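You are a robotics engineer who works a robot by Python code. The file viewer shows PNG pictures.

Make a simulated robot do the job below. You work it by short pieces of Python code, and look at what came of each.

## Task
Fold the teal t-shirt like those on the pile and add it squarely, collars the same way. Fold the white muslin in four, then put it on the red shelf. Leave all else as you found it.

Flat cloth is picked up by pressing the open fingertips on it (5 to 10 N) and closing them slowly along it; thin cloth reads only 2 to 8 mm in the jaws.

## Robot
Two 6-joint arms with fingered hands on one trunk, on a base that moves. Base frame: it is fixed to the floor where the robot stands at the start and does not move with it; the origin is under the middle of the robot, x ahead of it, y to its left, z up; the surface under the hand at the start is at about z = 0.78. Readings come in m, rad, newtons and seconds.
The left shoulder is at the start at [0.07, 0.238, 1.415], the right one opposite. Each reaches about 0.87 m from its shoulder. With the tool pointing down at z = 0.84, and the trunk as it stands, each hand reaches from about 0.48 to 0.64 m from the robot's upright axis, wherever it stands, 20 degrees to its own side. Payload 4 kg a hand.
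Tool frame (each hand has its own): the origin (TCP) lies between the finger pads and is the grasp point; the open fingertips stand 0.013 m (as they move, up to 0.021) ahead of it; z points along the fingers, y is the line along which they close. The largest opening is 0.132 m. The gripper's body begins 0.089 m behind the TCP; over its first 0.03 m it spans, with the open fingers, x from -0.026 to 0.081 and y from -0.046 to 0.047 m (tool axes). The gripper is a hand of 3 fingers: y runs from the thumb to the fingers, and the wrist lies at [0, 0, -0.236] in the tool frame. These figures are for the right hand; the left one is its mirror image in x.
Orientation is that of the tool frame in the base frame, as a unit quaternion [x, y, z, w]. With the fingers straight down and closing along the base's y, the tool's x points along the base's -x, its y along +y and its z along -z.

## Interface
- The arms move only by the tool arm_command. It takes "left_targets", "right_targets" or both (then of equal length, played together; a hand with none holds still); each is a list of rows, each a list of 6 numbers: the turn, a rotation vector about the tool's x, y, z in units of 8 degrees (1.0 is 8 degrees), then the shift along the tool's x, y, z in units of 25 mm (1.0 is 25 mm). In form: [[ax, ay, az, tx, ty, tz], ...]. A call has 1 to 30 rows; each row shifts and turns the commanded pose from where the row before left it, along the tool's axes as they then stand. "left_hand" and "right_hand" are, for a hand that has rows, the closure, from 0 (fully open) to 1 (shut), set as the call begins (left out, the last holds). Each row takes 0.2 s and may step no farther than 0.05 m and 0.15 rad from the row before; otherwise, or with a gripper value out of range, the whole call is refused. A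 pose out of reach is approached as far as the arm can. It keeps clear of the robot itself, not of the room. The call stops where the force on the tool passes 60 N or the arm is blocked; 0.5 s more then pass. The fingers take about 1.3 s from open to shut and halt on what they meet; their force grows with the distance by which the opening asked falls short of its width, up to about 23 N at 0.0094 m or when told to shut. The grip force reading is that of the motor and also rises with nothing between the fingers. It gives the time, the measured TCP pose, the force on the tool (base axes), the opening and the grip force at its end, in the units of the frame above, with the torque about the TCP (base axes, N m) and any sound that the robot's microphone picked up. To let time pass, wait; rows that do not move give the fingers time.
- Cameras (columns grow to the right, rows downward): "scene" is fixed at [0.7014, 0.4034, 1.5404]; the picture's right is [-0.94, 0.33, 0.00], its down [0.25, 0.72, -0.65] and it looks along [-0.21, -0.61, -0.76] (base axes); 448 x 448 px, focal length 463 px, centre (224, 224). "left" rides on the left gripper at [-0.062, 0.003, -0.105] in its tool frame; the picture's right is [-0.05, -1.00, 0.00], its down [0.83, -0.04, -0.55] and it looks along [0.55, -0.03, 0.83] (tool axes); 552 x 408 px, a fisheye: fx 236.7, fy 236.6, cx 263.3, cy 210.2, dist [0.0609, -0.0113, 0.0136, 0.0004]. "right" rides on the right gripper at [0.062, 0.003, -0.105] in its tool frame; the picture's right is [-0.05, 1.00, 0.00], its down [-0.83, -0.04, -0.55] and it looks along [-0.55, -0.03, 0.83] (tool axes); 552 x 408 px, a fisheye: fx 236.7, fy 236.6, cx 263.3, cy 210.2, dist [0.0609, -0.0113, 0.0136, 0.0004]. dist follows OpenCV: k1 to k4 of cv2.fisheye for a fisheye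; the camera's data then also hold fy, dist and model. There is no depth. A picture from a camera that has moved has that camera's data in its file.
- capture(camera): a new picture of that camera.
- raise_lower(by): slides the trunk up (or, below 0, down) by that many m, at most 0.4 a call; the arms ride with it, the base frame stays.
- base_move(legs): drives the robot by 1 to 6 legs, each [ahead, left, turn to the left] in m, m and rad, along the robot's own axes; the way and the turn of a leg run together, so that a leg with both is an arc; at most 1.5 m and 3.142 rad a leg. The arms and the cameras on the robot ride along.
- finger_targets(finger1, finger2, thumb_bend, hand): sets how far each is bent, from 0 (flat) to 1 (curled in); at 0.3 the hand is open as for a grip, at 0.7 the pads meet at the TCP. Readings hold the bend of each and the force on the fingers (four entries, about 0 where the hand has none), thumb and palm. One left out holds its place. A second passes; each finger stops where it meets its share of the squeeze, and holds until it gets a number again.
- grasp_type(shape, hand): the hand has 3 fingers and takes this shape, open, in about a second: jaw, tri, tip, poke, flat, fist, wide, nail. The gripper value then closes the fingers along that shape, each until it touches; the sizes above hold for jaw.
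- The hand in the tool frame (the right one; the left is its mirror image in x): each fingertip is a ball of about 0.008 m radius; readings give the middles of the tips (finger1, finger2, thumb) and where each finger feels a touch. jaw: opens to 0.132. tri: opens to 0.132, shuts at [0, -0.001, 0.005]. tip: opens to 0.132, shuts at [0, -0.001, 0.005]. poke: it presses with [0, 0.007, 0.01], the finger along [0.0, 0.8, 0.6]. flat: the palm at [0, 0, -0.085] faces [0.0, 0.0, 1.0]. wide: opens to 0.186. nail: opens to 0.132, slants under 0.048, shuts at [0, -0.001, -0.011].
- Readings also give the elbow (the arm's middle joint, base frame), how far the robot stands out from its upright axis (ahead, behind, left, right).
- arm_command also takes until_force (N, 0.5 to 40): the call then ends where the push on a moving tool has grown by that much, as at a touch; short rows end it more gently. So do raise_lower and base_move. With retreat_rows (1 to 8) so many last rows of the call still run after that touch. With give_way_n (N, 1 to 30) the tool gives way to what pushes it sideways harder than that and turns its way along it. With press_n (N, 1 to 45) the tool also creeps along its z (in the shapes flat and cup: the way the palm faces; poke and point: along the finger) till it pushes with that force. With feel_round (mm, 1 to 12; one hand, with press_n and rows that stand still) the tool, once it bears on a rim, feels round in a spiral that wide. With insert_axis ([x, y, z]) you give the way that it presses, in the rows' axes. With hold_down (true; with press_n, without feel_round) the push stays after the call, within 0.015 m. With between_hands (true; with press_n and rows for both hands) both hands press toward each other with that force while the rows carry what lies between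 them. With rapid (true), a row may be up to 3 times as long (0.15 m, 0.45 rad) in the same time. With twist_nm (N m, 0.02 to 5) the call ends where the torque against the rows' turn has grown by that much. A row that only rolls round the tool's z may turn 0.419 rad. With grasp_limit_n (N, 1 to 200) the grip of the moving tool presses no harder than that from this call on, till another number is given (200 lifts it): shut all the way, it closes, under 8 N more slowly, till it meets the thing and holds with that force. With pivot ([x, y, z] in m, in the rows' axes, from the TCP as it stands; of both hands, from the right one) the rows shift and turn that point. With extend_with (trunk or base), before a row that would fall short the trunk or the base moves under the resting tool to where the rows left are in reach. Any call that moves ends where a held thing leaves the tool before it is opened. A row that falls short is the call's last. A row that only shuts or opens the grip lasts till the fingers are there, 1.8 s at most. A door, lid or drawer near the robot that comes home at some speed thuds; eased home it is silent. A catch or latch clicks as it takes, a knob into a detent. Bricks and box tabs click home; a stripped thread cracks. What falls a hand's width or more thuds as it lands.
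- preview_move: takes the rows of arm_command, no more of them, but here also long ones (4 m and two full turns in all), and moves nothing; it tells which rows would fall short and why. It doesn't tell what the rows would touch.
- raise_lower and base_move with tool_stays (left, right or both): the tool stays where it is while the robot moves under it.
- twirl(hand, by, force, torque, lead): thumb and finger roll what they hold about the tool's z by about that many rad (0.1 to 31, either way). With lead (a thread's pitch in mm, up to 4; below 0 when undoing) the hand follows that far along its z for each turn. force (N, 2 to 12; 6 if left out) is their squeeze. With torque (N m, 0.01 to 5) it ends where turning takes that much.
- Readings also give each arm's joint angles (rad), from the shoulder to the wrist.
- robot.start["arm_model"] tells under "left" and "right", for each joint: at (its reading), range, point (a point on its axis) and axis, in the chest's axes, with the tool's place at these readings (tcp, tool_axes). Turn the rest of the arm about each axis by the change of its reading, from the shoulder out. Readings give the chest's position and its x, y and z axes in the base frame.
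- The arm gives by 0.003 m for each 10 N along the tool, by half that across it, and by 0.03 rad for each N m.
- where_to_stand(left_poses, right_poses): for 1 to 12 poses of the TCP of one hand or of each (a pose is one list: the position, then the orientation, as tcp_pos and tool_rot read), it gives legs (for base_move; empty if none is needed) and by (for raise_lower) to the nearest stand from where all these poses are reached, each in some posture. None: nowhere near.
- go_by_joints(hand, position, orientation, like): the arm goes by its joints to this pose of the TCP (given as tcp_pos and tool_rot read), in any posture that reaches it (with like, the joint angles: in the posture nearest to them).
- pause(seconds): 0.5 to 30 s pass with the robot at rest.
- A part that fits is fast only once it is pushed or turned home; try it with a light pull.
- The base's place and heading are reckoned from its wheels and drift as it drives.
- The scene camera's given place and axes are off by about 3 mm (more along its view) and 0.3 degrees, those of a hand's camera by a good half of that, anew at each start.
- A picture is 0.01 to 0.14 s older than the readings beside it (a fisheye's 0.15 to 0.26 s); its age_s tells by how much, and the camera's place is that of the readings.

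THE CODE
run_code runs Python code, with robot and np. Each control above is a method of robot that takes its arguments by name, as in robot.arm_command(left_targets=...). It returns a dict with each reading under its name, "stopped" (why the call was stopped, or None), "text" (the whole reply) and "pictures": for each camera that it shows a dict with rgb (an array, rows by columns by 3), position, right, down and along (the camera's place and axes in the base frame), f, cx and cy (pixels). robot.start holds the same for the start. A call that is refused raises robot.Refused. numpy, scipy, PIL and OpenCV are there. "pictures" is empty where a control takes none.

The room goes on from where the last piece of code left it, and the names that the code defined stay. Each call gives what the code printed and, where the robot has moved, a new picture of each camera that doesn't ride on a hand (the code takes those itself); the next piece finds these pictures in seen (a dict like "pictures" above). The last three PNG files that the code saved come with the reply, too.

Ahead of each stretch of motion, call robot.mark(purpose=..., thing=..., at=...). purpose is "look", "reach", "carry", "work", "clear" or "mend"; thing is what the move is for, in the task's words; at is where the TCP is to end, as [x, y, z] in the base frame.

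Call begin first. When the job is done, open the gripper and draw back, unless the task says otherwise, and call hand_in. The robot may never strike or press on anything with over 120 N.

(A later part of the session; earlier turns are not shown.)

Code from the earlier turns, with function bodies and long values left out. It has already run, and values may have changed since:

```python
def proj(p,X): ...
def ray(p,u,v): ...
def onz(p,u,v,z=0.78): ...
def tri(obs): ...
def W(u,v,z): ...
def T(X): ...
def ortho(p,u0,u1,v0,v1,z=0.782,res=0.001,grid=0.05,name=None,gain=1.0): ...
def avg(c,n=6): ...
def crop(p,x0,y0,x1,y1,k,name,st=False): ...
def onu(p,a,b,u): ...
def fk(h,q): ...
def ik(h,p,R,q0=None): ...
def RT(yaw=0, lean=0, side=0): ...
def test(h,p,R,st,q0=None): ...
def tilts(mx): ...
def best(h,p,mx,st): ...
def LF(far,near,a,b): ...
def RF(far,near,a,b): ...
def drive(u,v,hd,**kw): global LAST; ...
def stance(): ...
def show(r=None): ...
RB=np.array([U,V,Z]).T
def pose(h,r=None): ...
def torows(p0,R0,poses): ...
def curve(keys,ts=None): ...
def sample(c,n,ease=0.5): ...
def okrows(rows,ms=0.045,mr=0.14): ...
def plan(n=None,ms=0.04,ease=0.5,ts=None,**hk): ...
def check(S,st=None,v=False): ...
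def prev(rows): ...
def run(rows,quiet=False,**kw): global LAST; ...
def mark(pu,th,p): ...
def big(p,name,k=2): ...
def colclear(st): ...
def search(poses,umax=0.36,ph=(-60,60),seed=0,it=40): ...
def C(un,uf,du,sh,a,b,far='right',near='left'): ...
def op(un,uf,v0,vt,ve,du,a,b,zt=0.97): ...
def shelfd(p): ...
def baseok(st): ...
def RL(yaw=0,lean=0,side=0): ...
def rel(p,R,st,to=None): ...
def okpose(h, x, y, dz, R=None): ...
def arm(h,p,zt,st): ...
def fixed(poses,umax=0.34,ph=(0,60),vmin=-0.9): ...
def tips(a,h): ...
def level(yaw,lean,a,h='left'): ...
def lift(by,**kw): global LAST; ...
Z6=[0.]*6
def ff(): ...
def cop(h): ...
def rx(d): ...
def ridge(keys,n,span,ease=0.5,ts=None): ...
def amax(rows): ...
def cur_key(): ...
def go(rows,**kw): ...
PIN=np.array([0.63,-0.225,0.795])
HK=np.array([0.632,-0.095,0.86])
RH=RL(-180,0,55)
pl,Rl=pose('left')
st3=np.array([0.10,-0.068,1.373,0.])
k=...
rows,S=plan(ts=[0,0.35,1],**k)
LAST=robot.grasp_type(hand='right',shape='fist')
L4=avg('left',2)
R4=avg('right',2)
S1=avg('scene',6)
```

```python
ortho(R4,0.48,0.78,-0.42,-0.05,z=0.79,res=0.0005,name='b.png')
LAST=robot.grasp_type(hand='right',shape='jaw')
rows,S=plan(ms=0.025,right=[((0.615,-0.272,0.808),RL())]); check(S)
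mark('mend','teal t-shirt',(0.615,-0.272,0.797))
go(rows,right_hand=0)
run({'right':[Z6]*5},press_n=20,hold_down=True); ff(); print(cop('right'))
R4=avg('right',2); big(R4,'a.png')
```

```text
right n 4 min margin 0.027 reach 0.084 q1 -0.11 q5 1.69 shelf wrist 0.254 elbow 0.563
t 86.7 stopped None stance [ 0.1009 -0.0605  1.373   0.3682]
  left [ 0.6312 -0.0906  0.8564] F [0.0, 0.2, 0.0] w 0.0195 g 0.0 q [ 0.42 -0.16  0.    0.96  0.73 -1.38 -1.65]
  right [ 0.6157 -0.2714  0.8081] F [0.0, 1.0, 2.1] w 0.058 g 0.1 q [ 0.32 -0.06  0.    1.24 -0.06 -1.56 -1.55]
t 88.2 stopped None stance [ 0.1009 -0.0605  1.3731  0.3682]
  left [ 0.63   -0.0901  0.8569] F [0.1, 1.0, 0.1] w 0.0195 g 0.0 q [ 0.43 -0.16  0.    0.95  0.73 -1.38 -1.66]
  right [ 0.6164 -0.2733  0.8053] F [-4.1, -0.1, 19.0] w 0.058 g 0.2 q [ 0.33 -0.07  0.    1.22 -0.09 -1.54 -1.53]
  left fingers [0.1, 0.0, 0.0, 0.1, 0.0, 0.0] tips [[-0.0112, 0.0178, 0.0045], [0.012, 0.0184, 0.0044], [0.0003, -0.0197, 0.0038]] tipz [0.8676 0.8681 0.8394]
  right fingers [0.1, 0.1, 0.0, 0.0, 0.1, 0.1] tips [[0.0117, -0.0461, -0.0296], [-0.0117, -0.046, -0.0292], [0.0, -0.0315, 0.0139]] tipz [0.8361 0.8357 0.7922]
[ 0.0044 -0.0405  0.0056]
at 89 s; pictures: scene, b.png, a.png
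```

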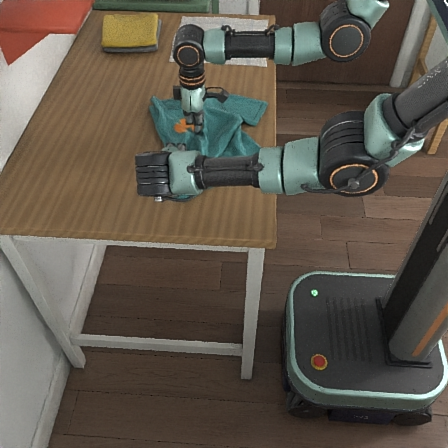

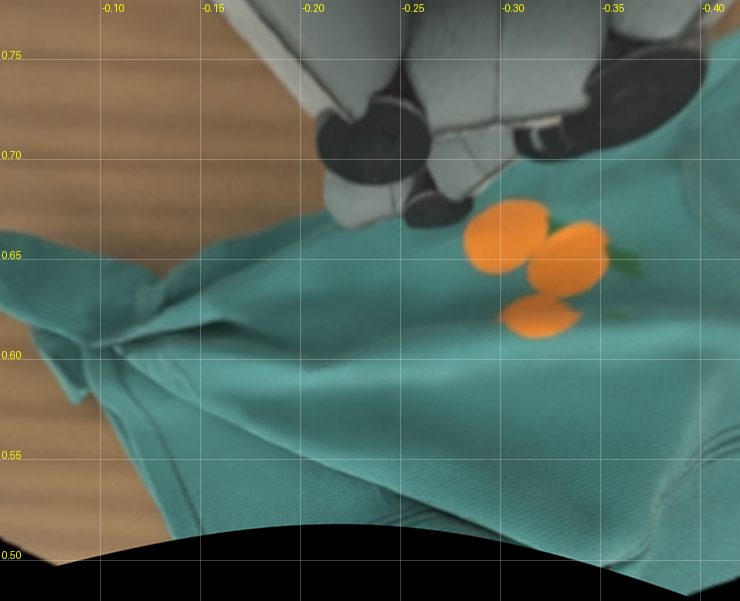

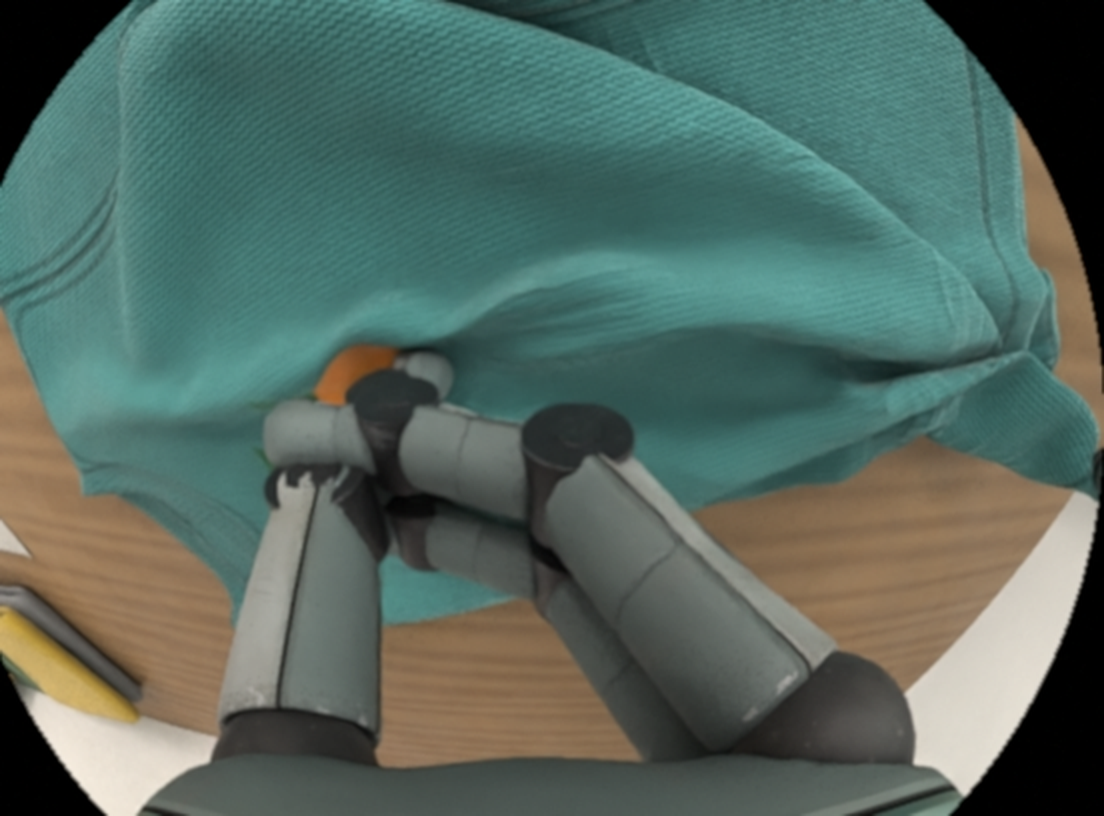

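```python
mark('mend','teal t-shirt',(0.632,-0.03,0.90))
rows,S=plan(ms=0.006,ease=0,left=[((0.632,-0.075,0.885),RL(-180,0,64)),((0.632,-0.035,0.905),RL(-180,0,66))]); check(S)
go(rows,until_force=10); ff()
L4=avg('left',2); big(L4,'a.png'); R4=avg('right',2); big(R4,'b.png')
```

```text
left n 27 min margin 0.007 reach 0.033 q1 -0.17 q5 1.49 shelf wrist 0.470 elbow 0.699
t 95.0 stopped None stance [ 0.1009 -0.0605  1.3731  0.3682]
  left [ 0.6326 -0.036   0.905 ] F [-1.0, -1.9, -0.2] w 0.0195 g 0.1 q [ 0.43  0.01  0.    0.95  1.16 -1.5  -1.76]
  right [ 0.6175 -0.2734  0.805 ] F [-3.3, -1.3, 18.8] w 0.058 g 0.1 q [ 0.33 -0.07  0.    1.22 -0.09 -1.54 -1.54]
  left fingers [0.1, 0.0, 0.1, 0.0, 0.0, 0.1] tips [[-0.0112, 0.0178, 0.0045], [0.012, 0.0184, 0.0044], [0.0003, -0.0197, 0.0038]] tipz [0.9194 0.92   0.8855]
  right fingers [0.0, 0.0, 0.1, 0.0, 0.1, 0.1] tips [[0.0117, -0.0461, -0.0296], [-0.0122, -0.0455, -0.03], [0.0004, -0.0296, 0.0136]] tipz [0.8357 0.8362 0.7922]
at 96 s; pictures: scene, a.png, b.png
```

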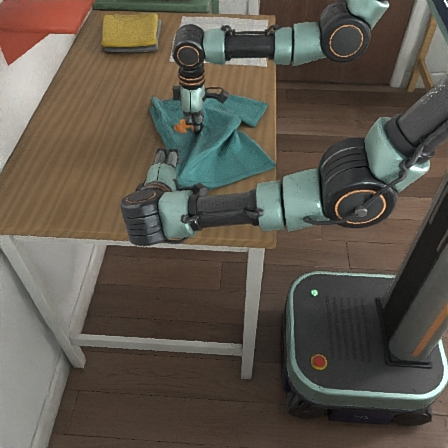

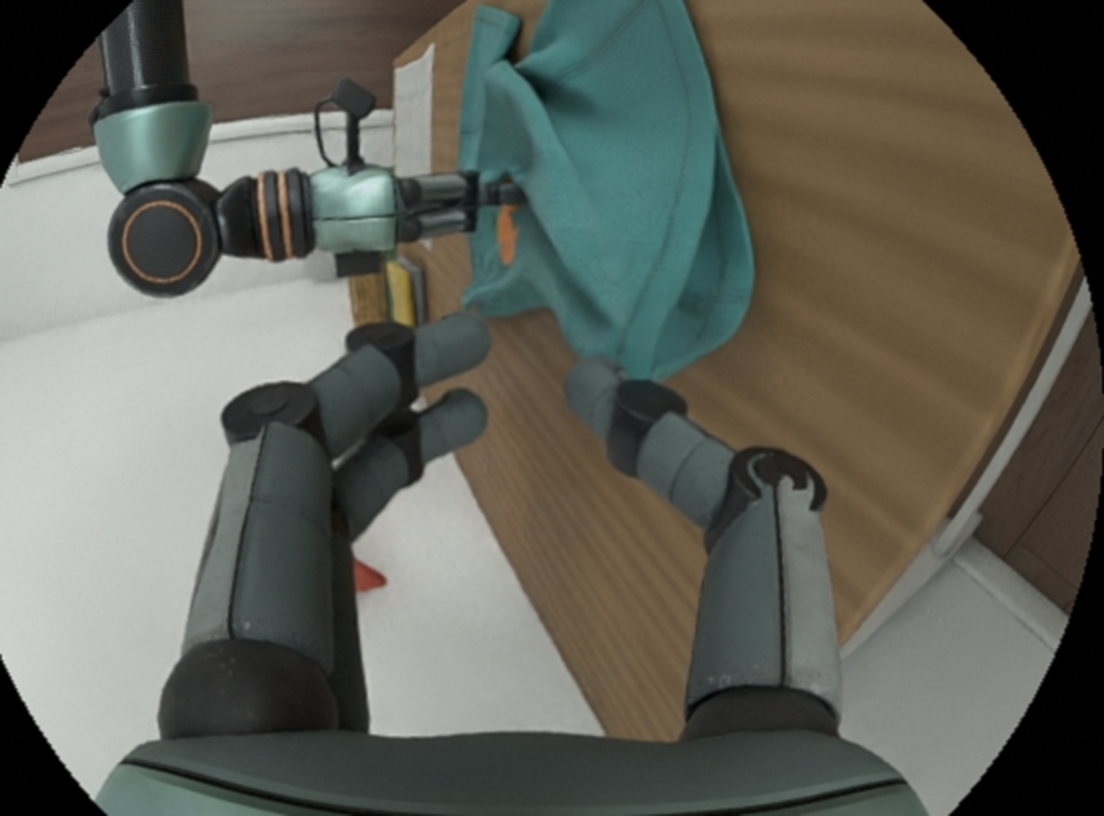

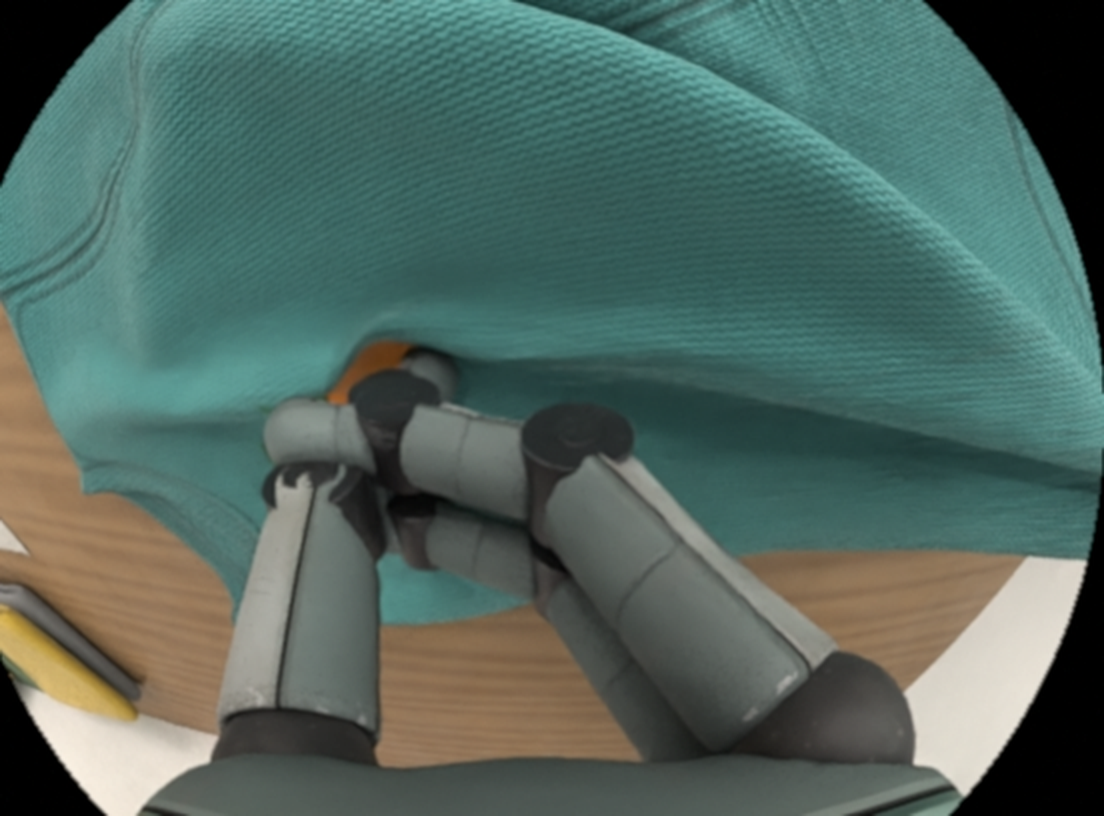

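```python
d=np.array([0.04,0.94,0.33]); d/=np.linalg.norm(d); Rl=pose('left')[1]; stp=(Rl.T@d*0.004/0.025).tolist()
fp=0
for i in range(7):
    run({'left':[[0,0,0]+stp]*2},until_force=12,quiet=True)
    F=RB.T@np.array(LAST['left_force']); f=-F@d
    print(i,LAST['stopped'],pose('left')[0],F,round(f,1),LAST['left_fingertips'][2],'R',LAST['right_force'],LAST['right_fingertips'][2],LAST['right_finger forces'][4])
    if f>16 or f<fp-2.5: break
    fp=f
L4=avg('left',2); big(L4,'a.png'); R4=avg('right',2); big(R4,'b.png')
```

```text
0 None [ 0.6327 -0.0288  0.908 ] [-0.2172 -2.0476 -0.8   ] 2.2 [0.0003, -0.0197, 0.0038] R [-2.2, -1.0, 18.6] [0.0004, -0.0296, 0.0136] 0.1
1 None [ 0.6333 -0.0214  0.9105] [-0.2337 -3.0324 -1.3   ] 3.3 [0.0003, -0.0197, 0.0038] R [-1.8, -0.4, 18.8] [0.0, -0.0281, 0.0137] 0.0
2 None [ 0.6342 -0.0146  0.9134] [-0.4483 -4.3185 -1.2   ] 4.5 [0.0003, -0.0197, 0.0038] R [-1.3, 0.6, 18.7] [0.0, -0.0281, 0.0137] 0.0
3 None [ 0.6342 -0.0074  0.9156] [ 0.0345 -5.1999 -2.    ] 5.6 [0.0003, -0.0197, 0.0038] R [-0.1, 2.1, 18.7] [0.0, -0.0281, 0.0137] 0.0
4 None [ 0.6345 -0.0009  0.9177] [-0.4449 -7.1416 -2.2   ] 7.5 [0.0003, -0.0197, 0.0038] R [0.9, 3.4, 18.9] [0.0, -0.0281, 0.0137] 0.0
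5 None [0.6348 0.0058 0.9203] [-0.0568 -8.8236 -3.3   ] 9.4 [0.0003, -0.0197, 0.0038] R [1.9, 4.6, 18.8] [0.0, -0.0271, 0.013] 0.0
6 None [0.6348 0.0127 0.9226] [ -0.5754 -10.6733  -3.9   ] 11.4 [0.0003, -0.0197, 0.0038] R [2.4, 6.3, 18.9] [0.0, -0.0271, 0.013] 0.1
at 106 s; pictures: scene, a.png, b.png
```

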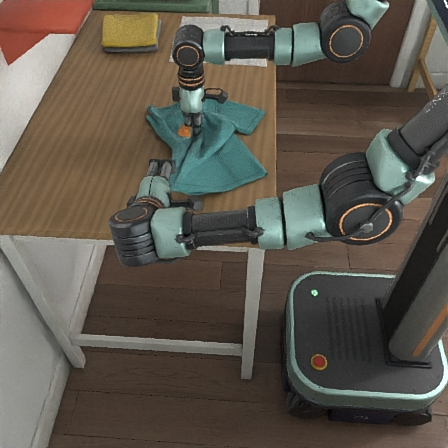

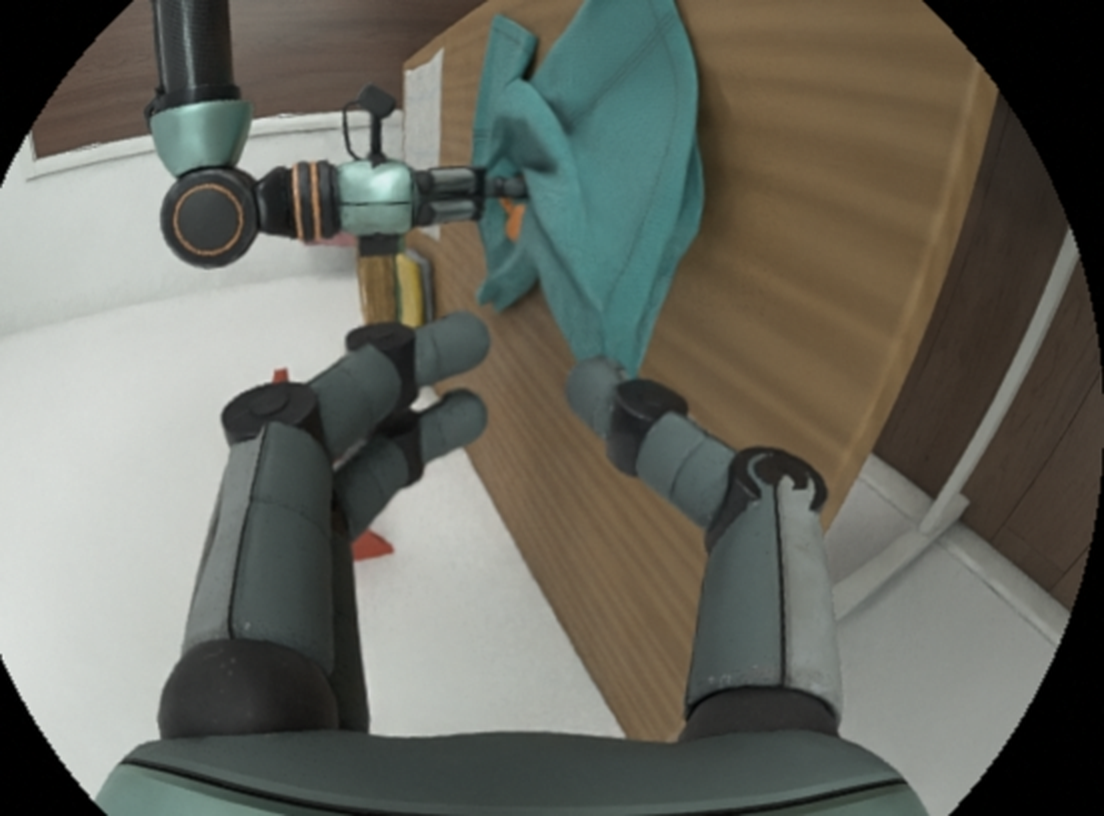

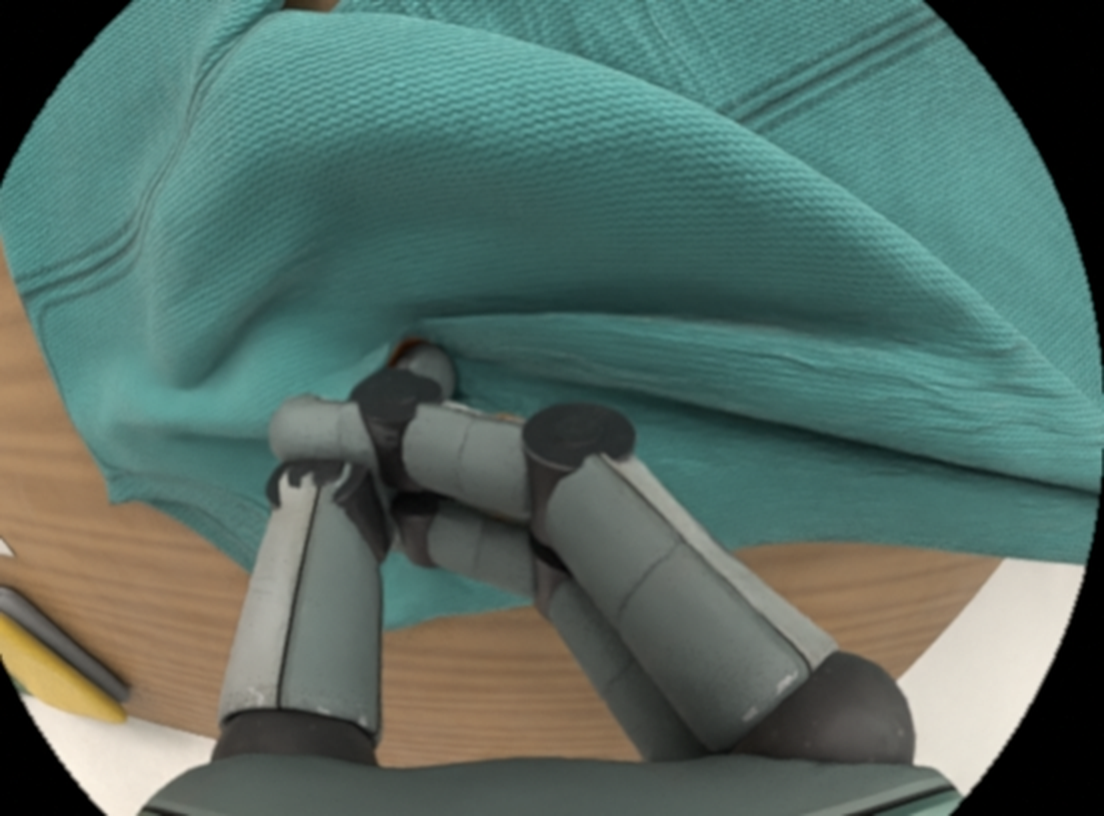

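```python
def tens():
    F=RB.T@np.array(LAST['left_force']); return float(np.linalg.norm(F)),F
for c in (0.55,0.25,0.0):
    run({'left':[Z6]*2},left_hand=c,quiet=True); print(c,tens(),LAST['left_fingertips'][2],LAST['right_force'])
    if tens()[0]<4: break
L4=avg('left',2); big(L4,'a.png'); S1=avg('scene',6); crop(S1,100,80,290,240,6,'c.png')
```

```text
0.55 (0.5477225575051662, array([-0.1033,  0.4993,  0.2   ])) [-0.0002, -0.0393, 0.0047] [1.9, 4.6, 19.3]
at 112 s; pictures: scene, a.png, c.png
```

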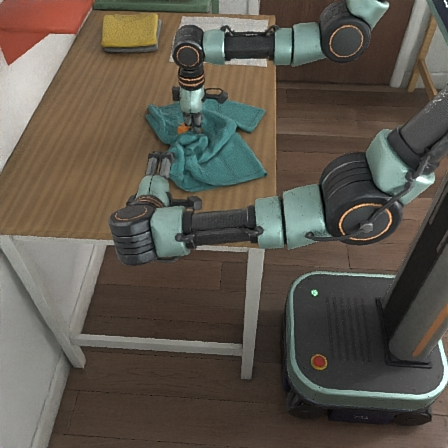

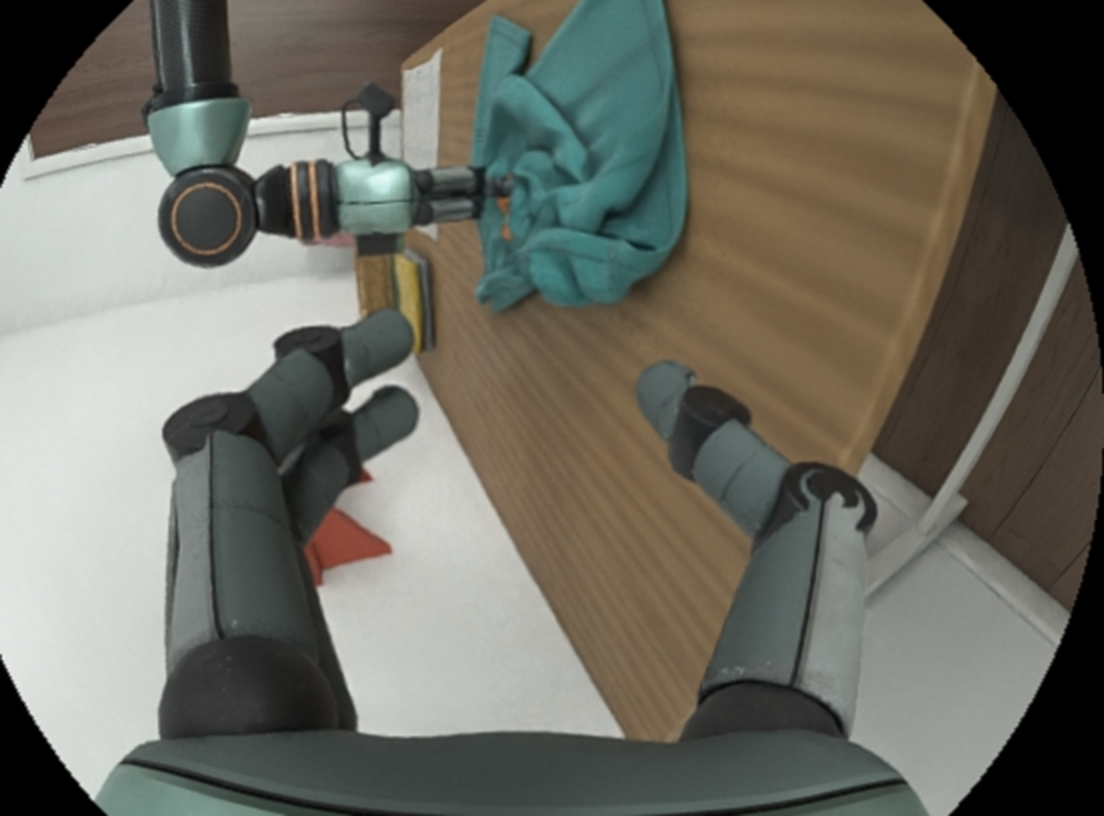

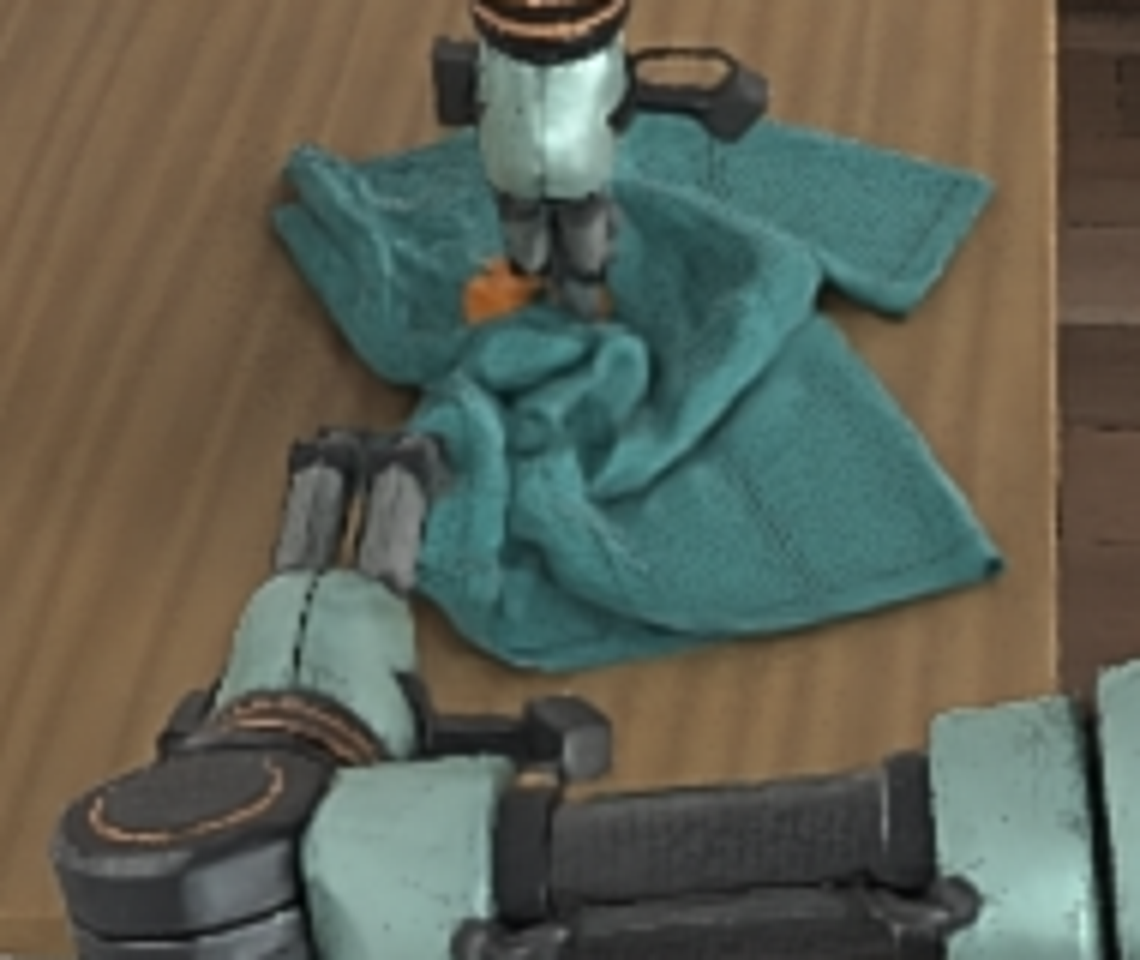

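```python
pr,Rr=pose('right')
mark('clear','teal t-shirt',pr+[0,0,0.07])
rows,S=plan(ms=0.025,right=[(pr+[0,-0.005,0.075],RL())]); go(rows); ff()
R4=avg('right',2); big(R4,'a.png'); S1=avg('scene',6); crop(S1,100,60,290,220,6,'c.png')
```

```text
t 113.5 stopped None stance [ 0.1009 -0.0605  1.373   0.3682]
  left [0.6361 0.0111 0.9226] F [-0.1, 0.0, 0.2] w 0.0589 g 0.0 q [ 0.42  0.1   0.    1.    1.24 -1.57 -1.72]
  right [ 0.6158 -0.2775  0.8705] F [0.6, 0.6, -0.1] w 0.058 g 0.0 q [ 0.32 -0.05  0.    1.44 -0.03 -1.76 -1.56]
  left fingers [0.0, 0.1, 0.0, 0.0, 0.1, 0.0] tips [[-0.0123, 0.0375, 0.0048], [0.0116, 0.0383, 0.0045], [-0.0002, -0.0393, 0.0047]] tipz [0.955  0.9557 0.8848]
  right fingers [0.1, 0.0, 0.1, 0.0, 0.0, 0.0] tips [[0.0123, -0.044, -0.0275], [-0.013, -0.0439, -0.0272], [0.0004, -0.026, 0.0132]] tipz [0.8973 0.8969 0.8569]
at 115 s; pictures: scene, a.png, c.png
```

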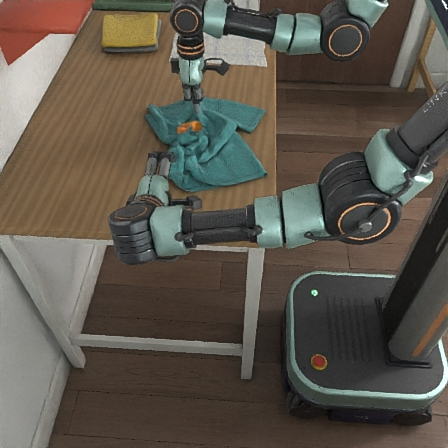

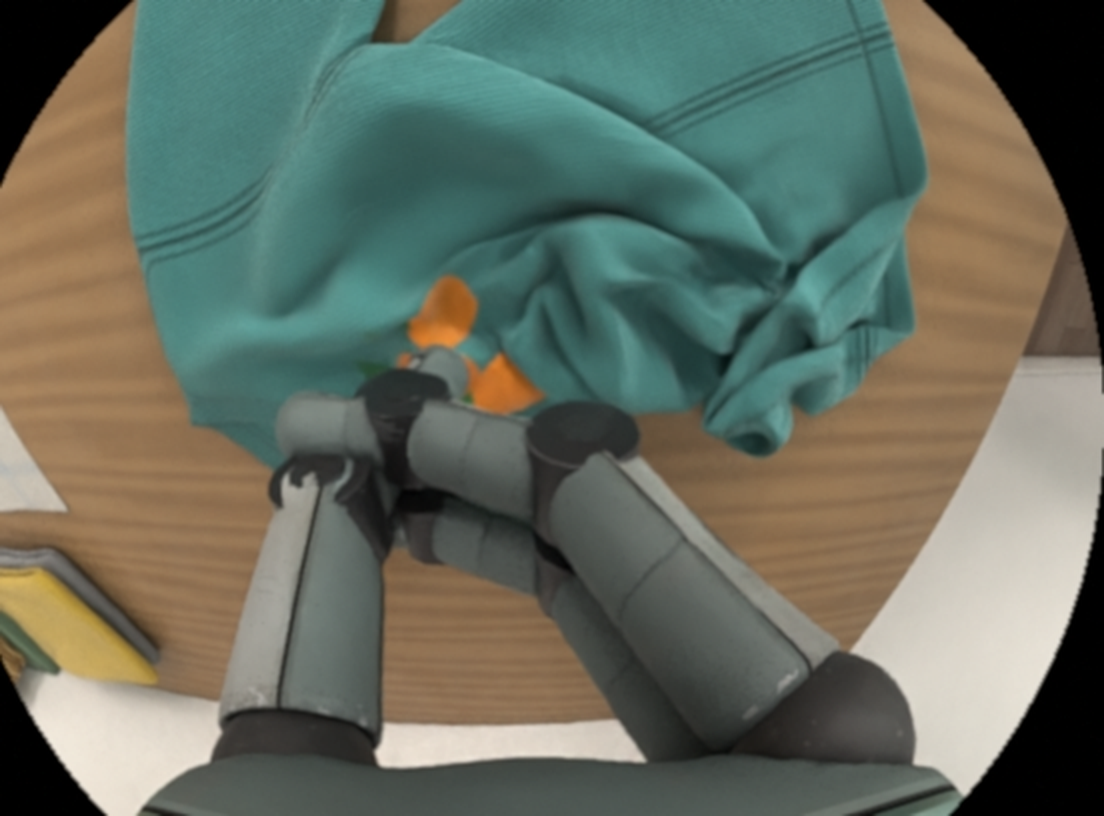

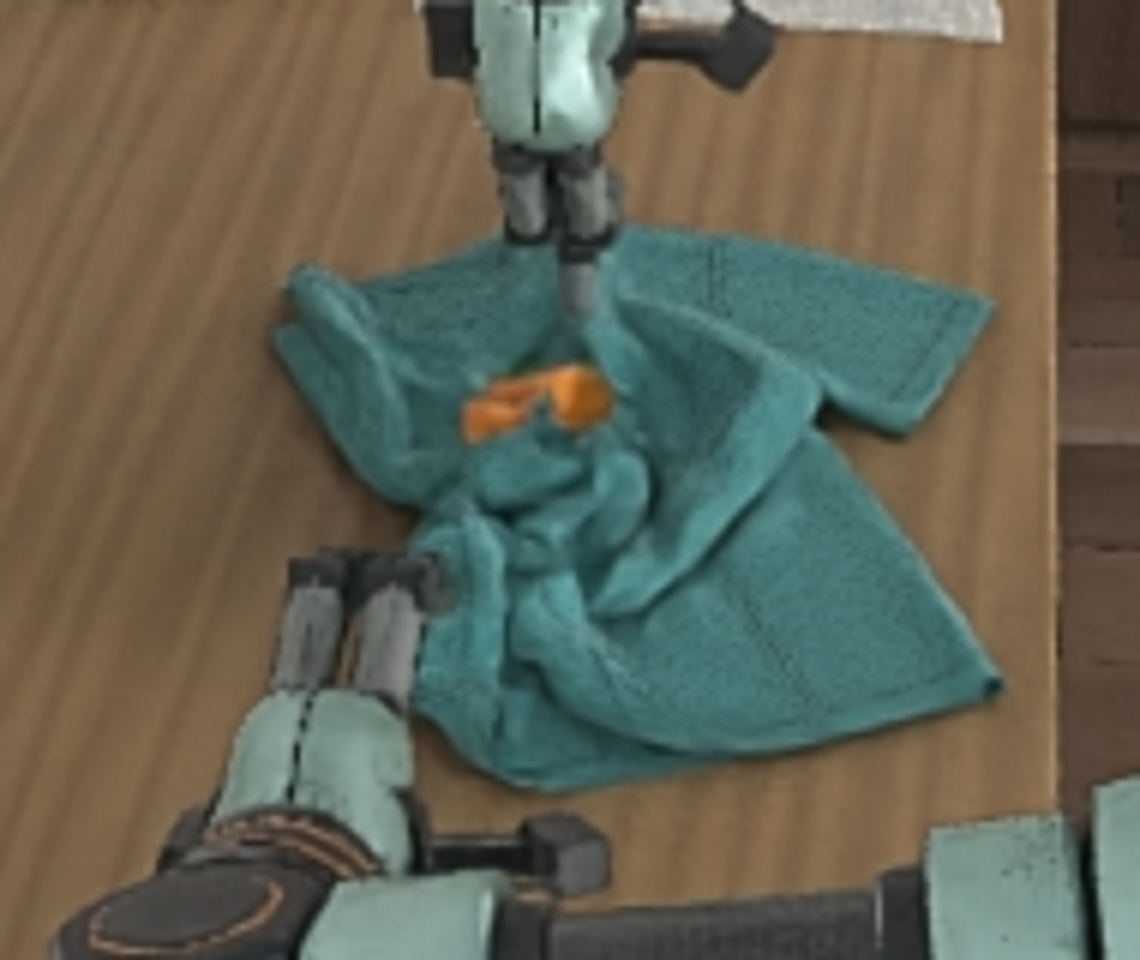

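```python
mark('mend','right hand',pose('right')[0])
LAST=robot.finger_targets(hand='right',finger1=1.0,finger2=1.0,thumb_bend=0.25); print(LAST['right_bend'],LAST['right_fingertips'])
if LAST['right_bend'][2]<0.35:
    LAST=robot.finger_targets(hand='right',finger1=0.5,finger2=0.5); print(LAST['right_bend'],LAST['right_fingertips'])
R4=avg('right',3); big(R4,'a.png')
S1=avg('scene',10); ortho(S1,0.38,0.80,-0.58,-0.05,z=0.785,res=0.0005,name='b.png'); ortho(R4,0.38,0.80,-0.58,-0.05,z=0.785,res=0.0005,name='c.png')
```

```text
[0.98, 0.98, 0.3] [[0.0116, -0.0395, -0.0343], [-0.0124, -0.0404, -0.0337], [-0.0002, -0.0254, 0.0135]]
[0.98, 0.98, 0.3] [[0.012, -0.0415, -0.0323], [-0.0118, -0.0416, -0.0332], [-0.0002, -0.0254, 0.0135]]
at 118 s; pictures: scene, a.png, b.png, c.png
```

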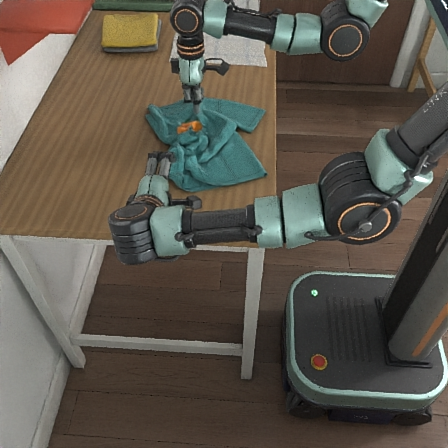

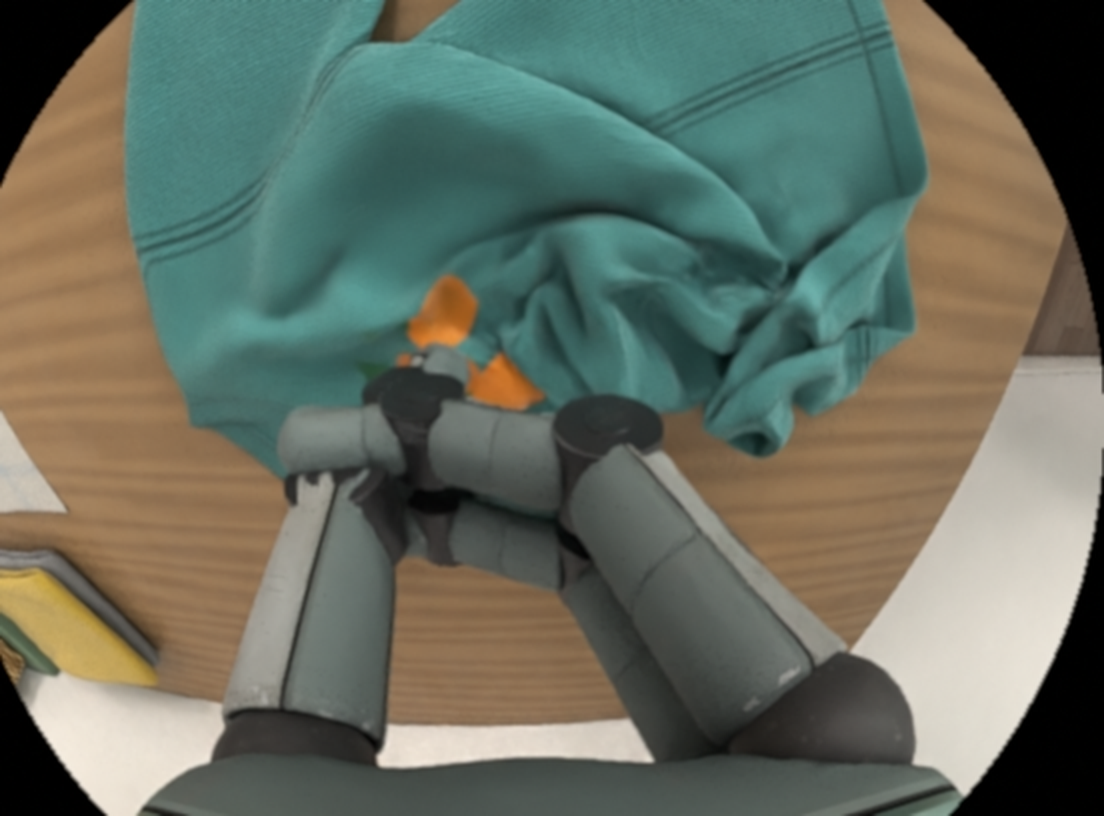

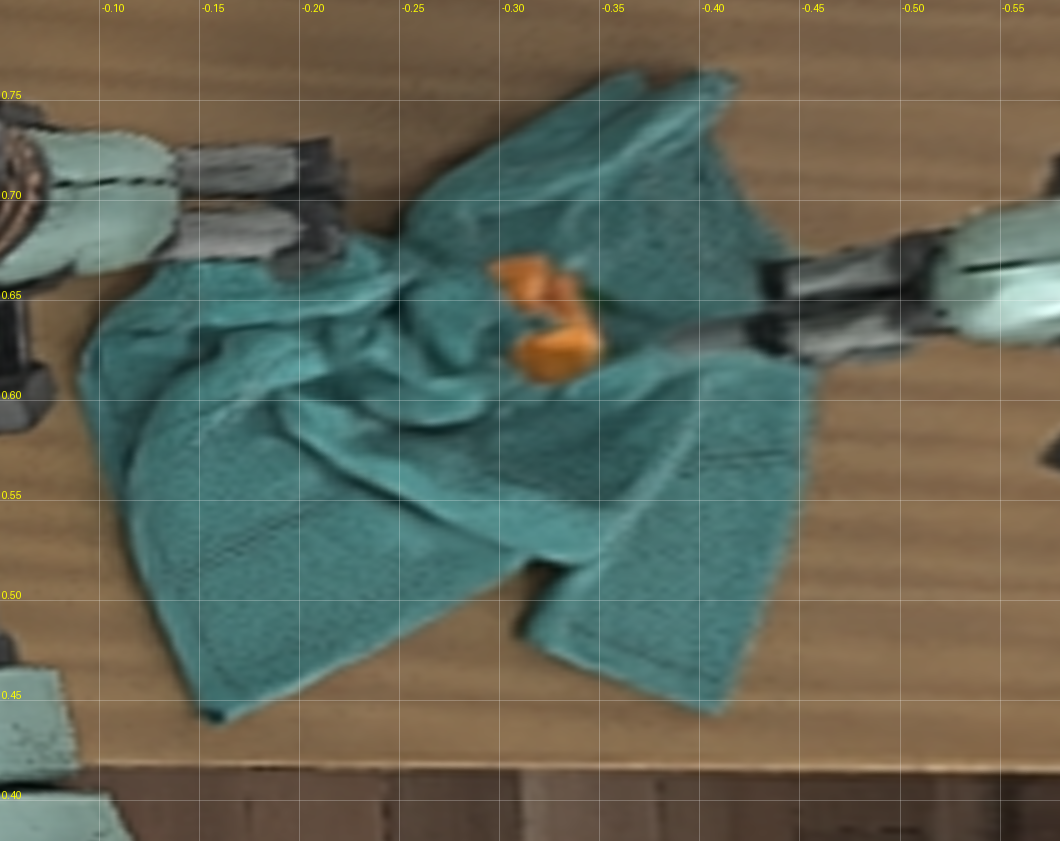

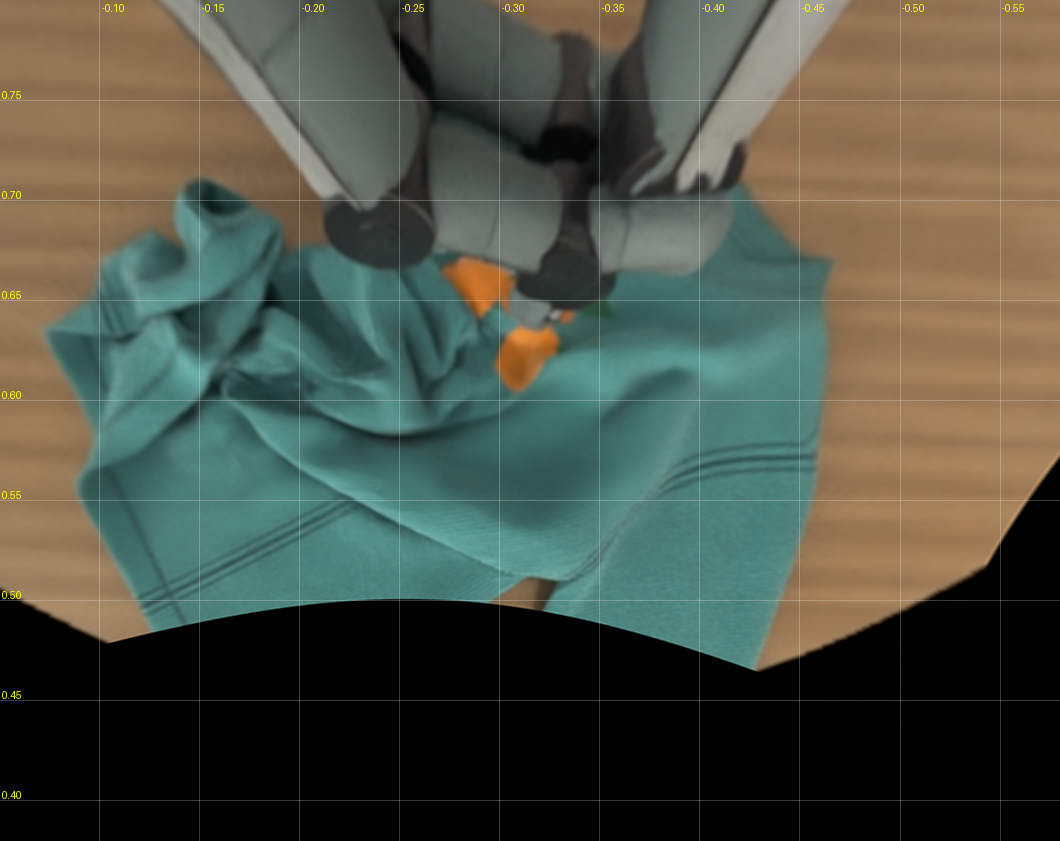

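```python
print(LAST['text'])
R4=avg('right',6); crop(R4,110,150,380,400,4,'a.png',True)
L4=avg('left',10); crop(L4,170,70,280,140,11,'b.png',True); S1=avg('scene',20); crop(S1,170,60,220,125,16,'c.png',True)
```

```text
clock: 117.7
left_tcp_pos: [0.5899, -0.2385, 0.9221]
left_tool_rot: [0.822, -0.165, -0.11, 0.534]
left_force: [0.2, 0.1, 0.0]
left_mean force: [0.2, 0.22, 0.0]
left_moment: [-0.02, 0.03, -0.02]
left_width: 0.0589
left_grip_force: 0.0
left_shape: jaw
left_bend: [0.52, 0.52, 0.52]
left_finger forces: [0.0, 0.0, 0.0, 0.0, 0.1, 0.1]
left_fingertips: [[-0.0123, 0.0375, 0.0048], [0.0116, 0.0383, 0.0045], [-0.0002, -0.0393, 0.0047]]
left_joint angles: [0.422, 0.099, 0.0, 1.0, 1.241, -1.566, -1.726]
left_elbow: [0.381, 0.062, 1.095]
right_tcp_pos: [0.4587, -0.4959, 0.8699]
right_tool_rot: [0.199, 0.98, 0.009, -0.002]
right_force: [0.4, 0.4, 0.3]
right_mean force: [0.32, 0.51, 0.26]
right_moment: [-0.07, 0.06, 0.0]
right_width: 0.0357
right_grip_force: 0.0
right_shape: fingers
right_bend: [0.98, 0.98, 0.3]
right_finger forces: [0.0, 0.0, 0.0, 0.0, 0.0, 0.0]
right_fingertips: [[0.012, -0.0415, -0.0323], [-0.0118, -0.0416, -0.0332], [-0.0002, -0.0254, 0.0135]]
right_joint angles: [0.318, -0.047, 0.0, 1.44, -0.026, -1.761, -1.557]
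right_elbow: [0.163, -0.381, 1.079]
trunk travel left (down, up): [-0.819, 0.121]
robot x, y, heading: [0.0693, -0.0951, -0.395]
stands out: [0.58, 0.27, 0.34, 0.3]
chest position: [0.0698, -0.0997, 1.373]
chest axes: [[0.9223, -0.3864, -0.0027], [0.3864, 0.9223, -0.0001], [0.0025, -0.0009, 1.0]]
at 118 s; pictures: a.png, b.png, c.png
```

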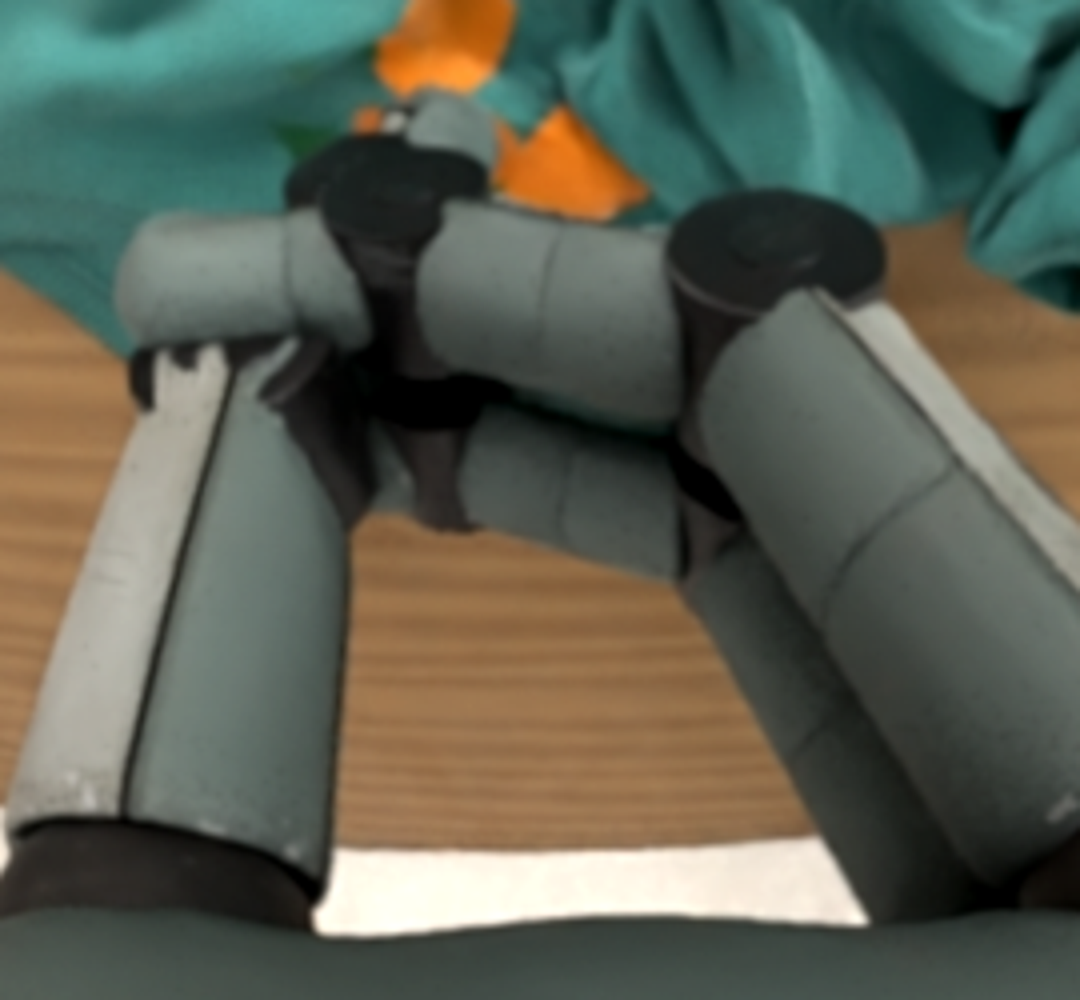

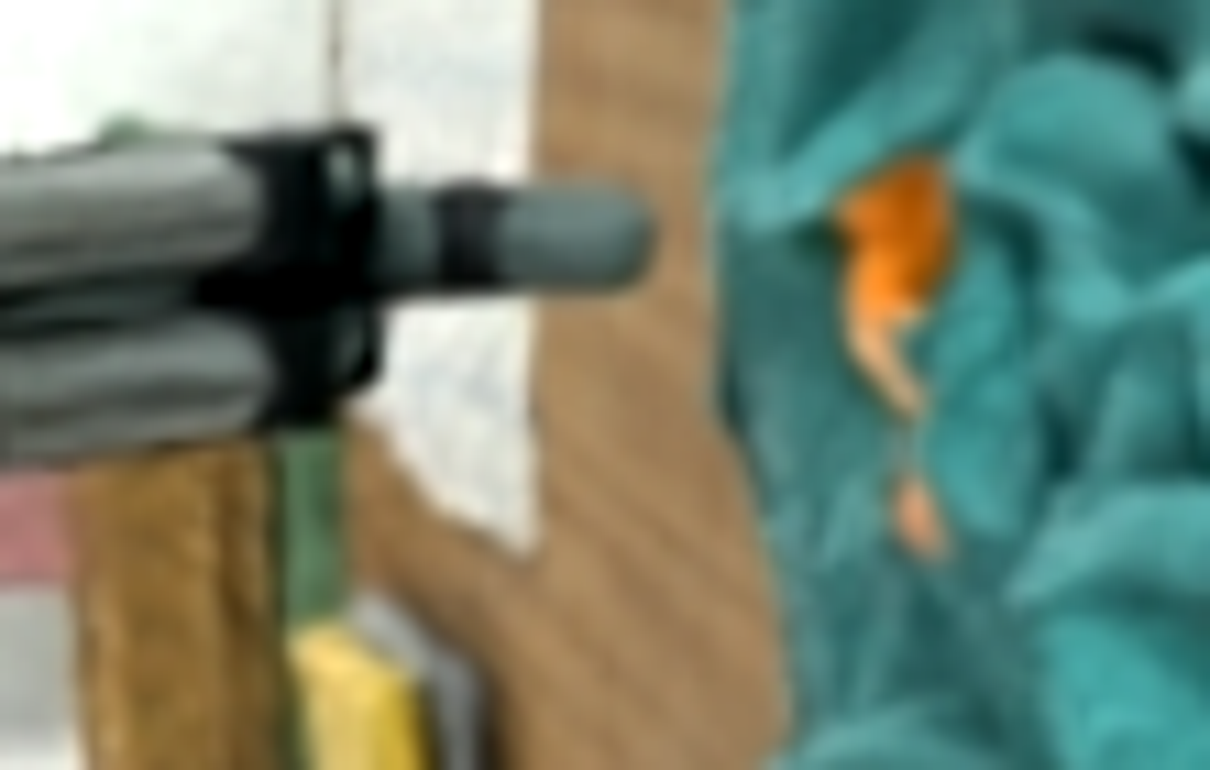

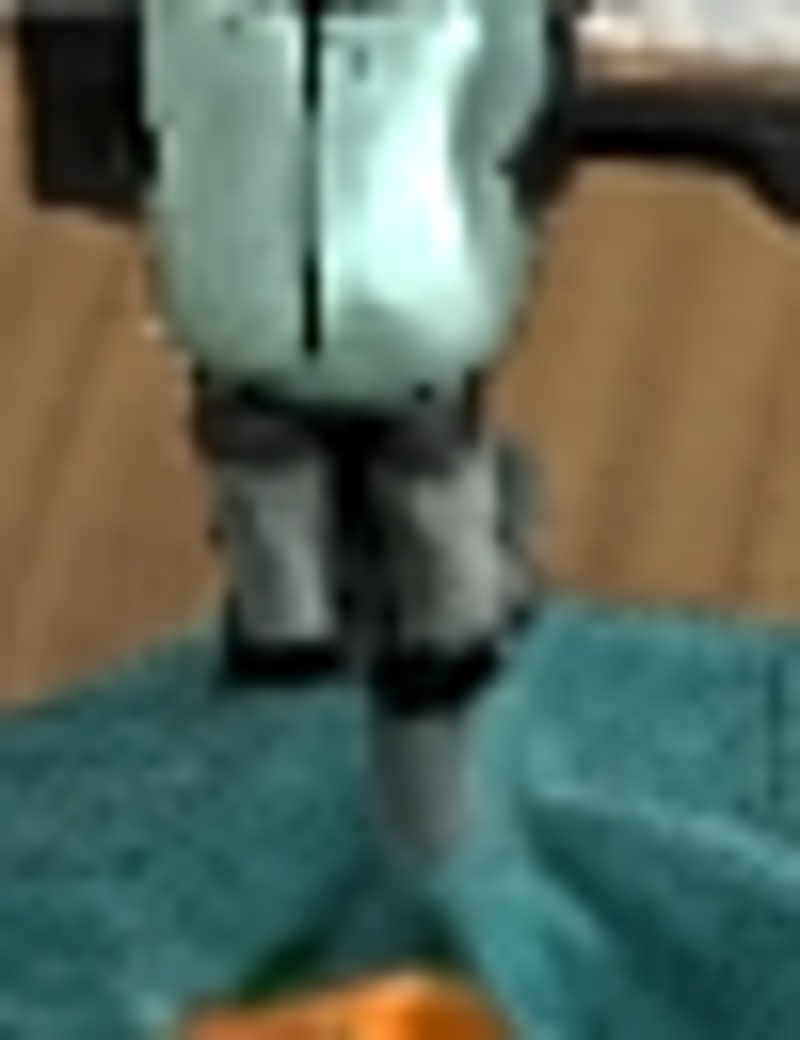

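```python
LAST=robot.grasp_type(hand='right',shape='fist'); print(LAST['right_bend'],LAST['right_fingertips'])
LAST=robot.finger_targets(hand='right',thumb_bend=0.15); print(LAST['right_bend'],LAST['right_fingertips'])
if LAST['right_fingertips'][2][1]<-0.065:
    LAST=robot.finger_targets(hand='right',finger1=0.45,finger2=0.45); print(LAST['right_bend'],LAST['right_fingertips'])
R4=avg('right',2); big(R4,'a.png')
```

```text
[1.0, 1.0, 0.96] [[0.0118, -0.0346, -0.075], [-0.0118, -0.0372, -0.0759], [0.0001, 0.013, -0.0063]]
[1.0, 1.0, 0.27] [[0.0126, -0.0348, -0.0782], [-0.0116, -0.0343, -0.0827], [0.0, -0.0204, 0.0121]]
at 121 s; pictures: scene, a.png
```

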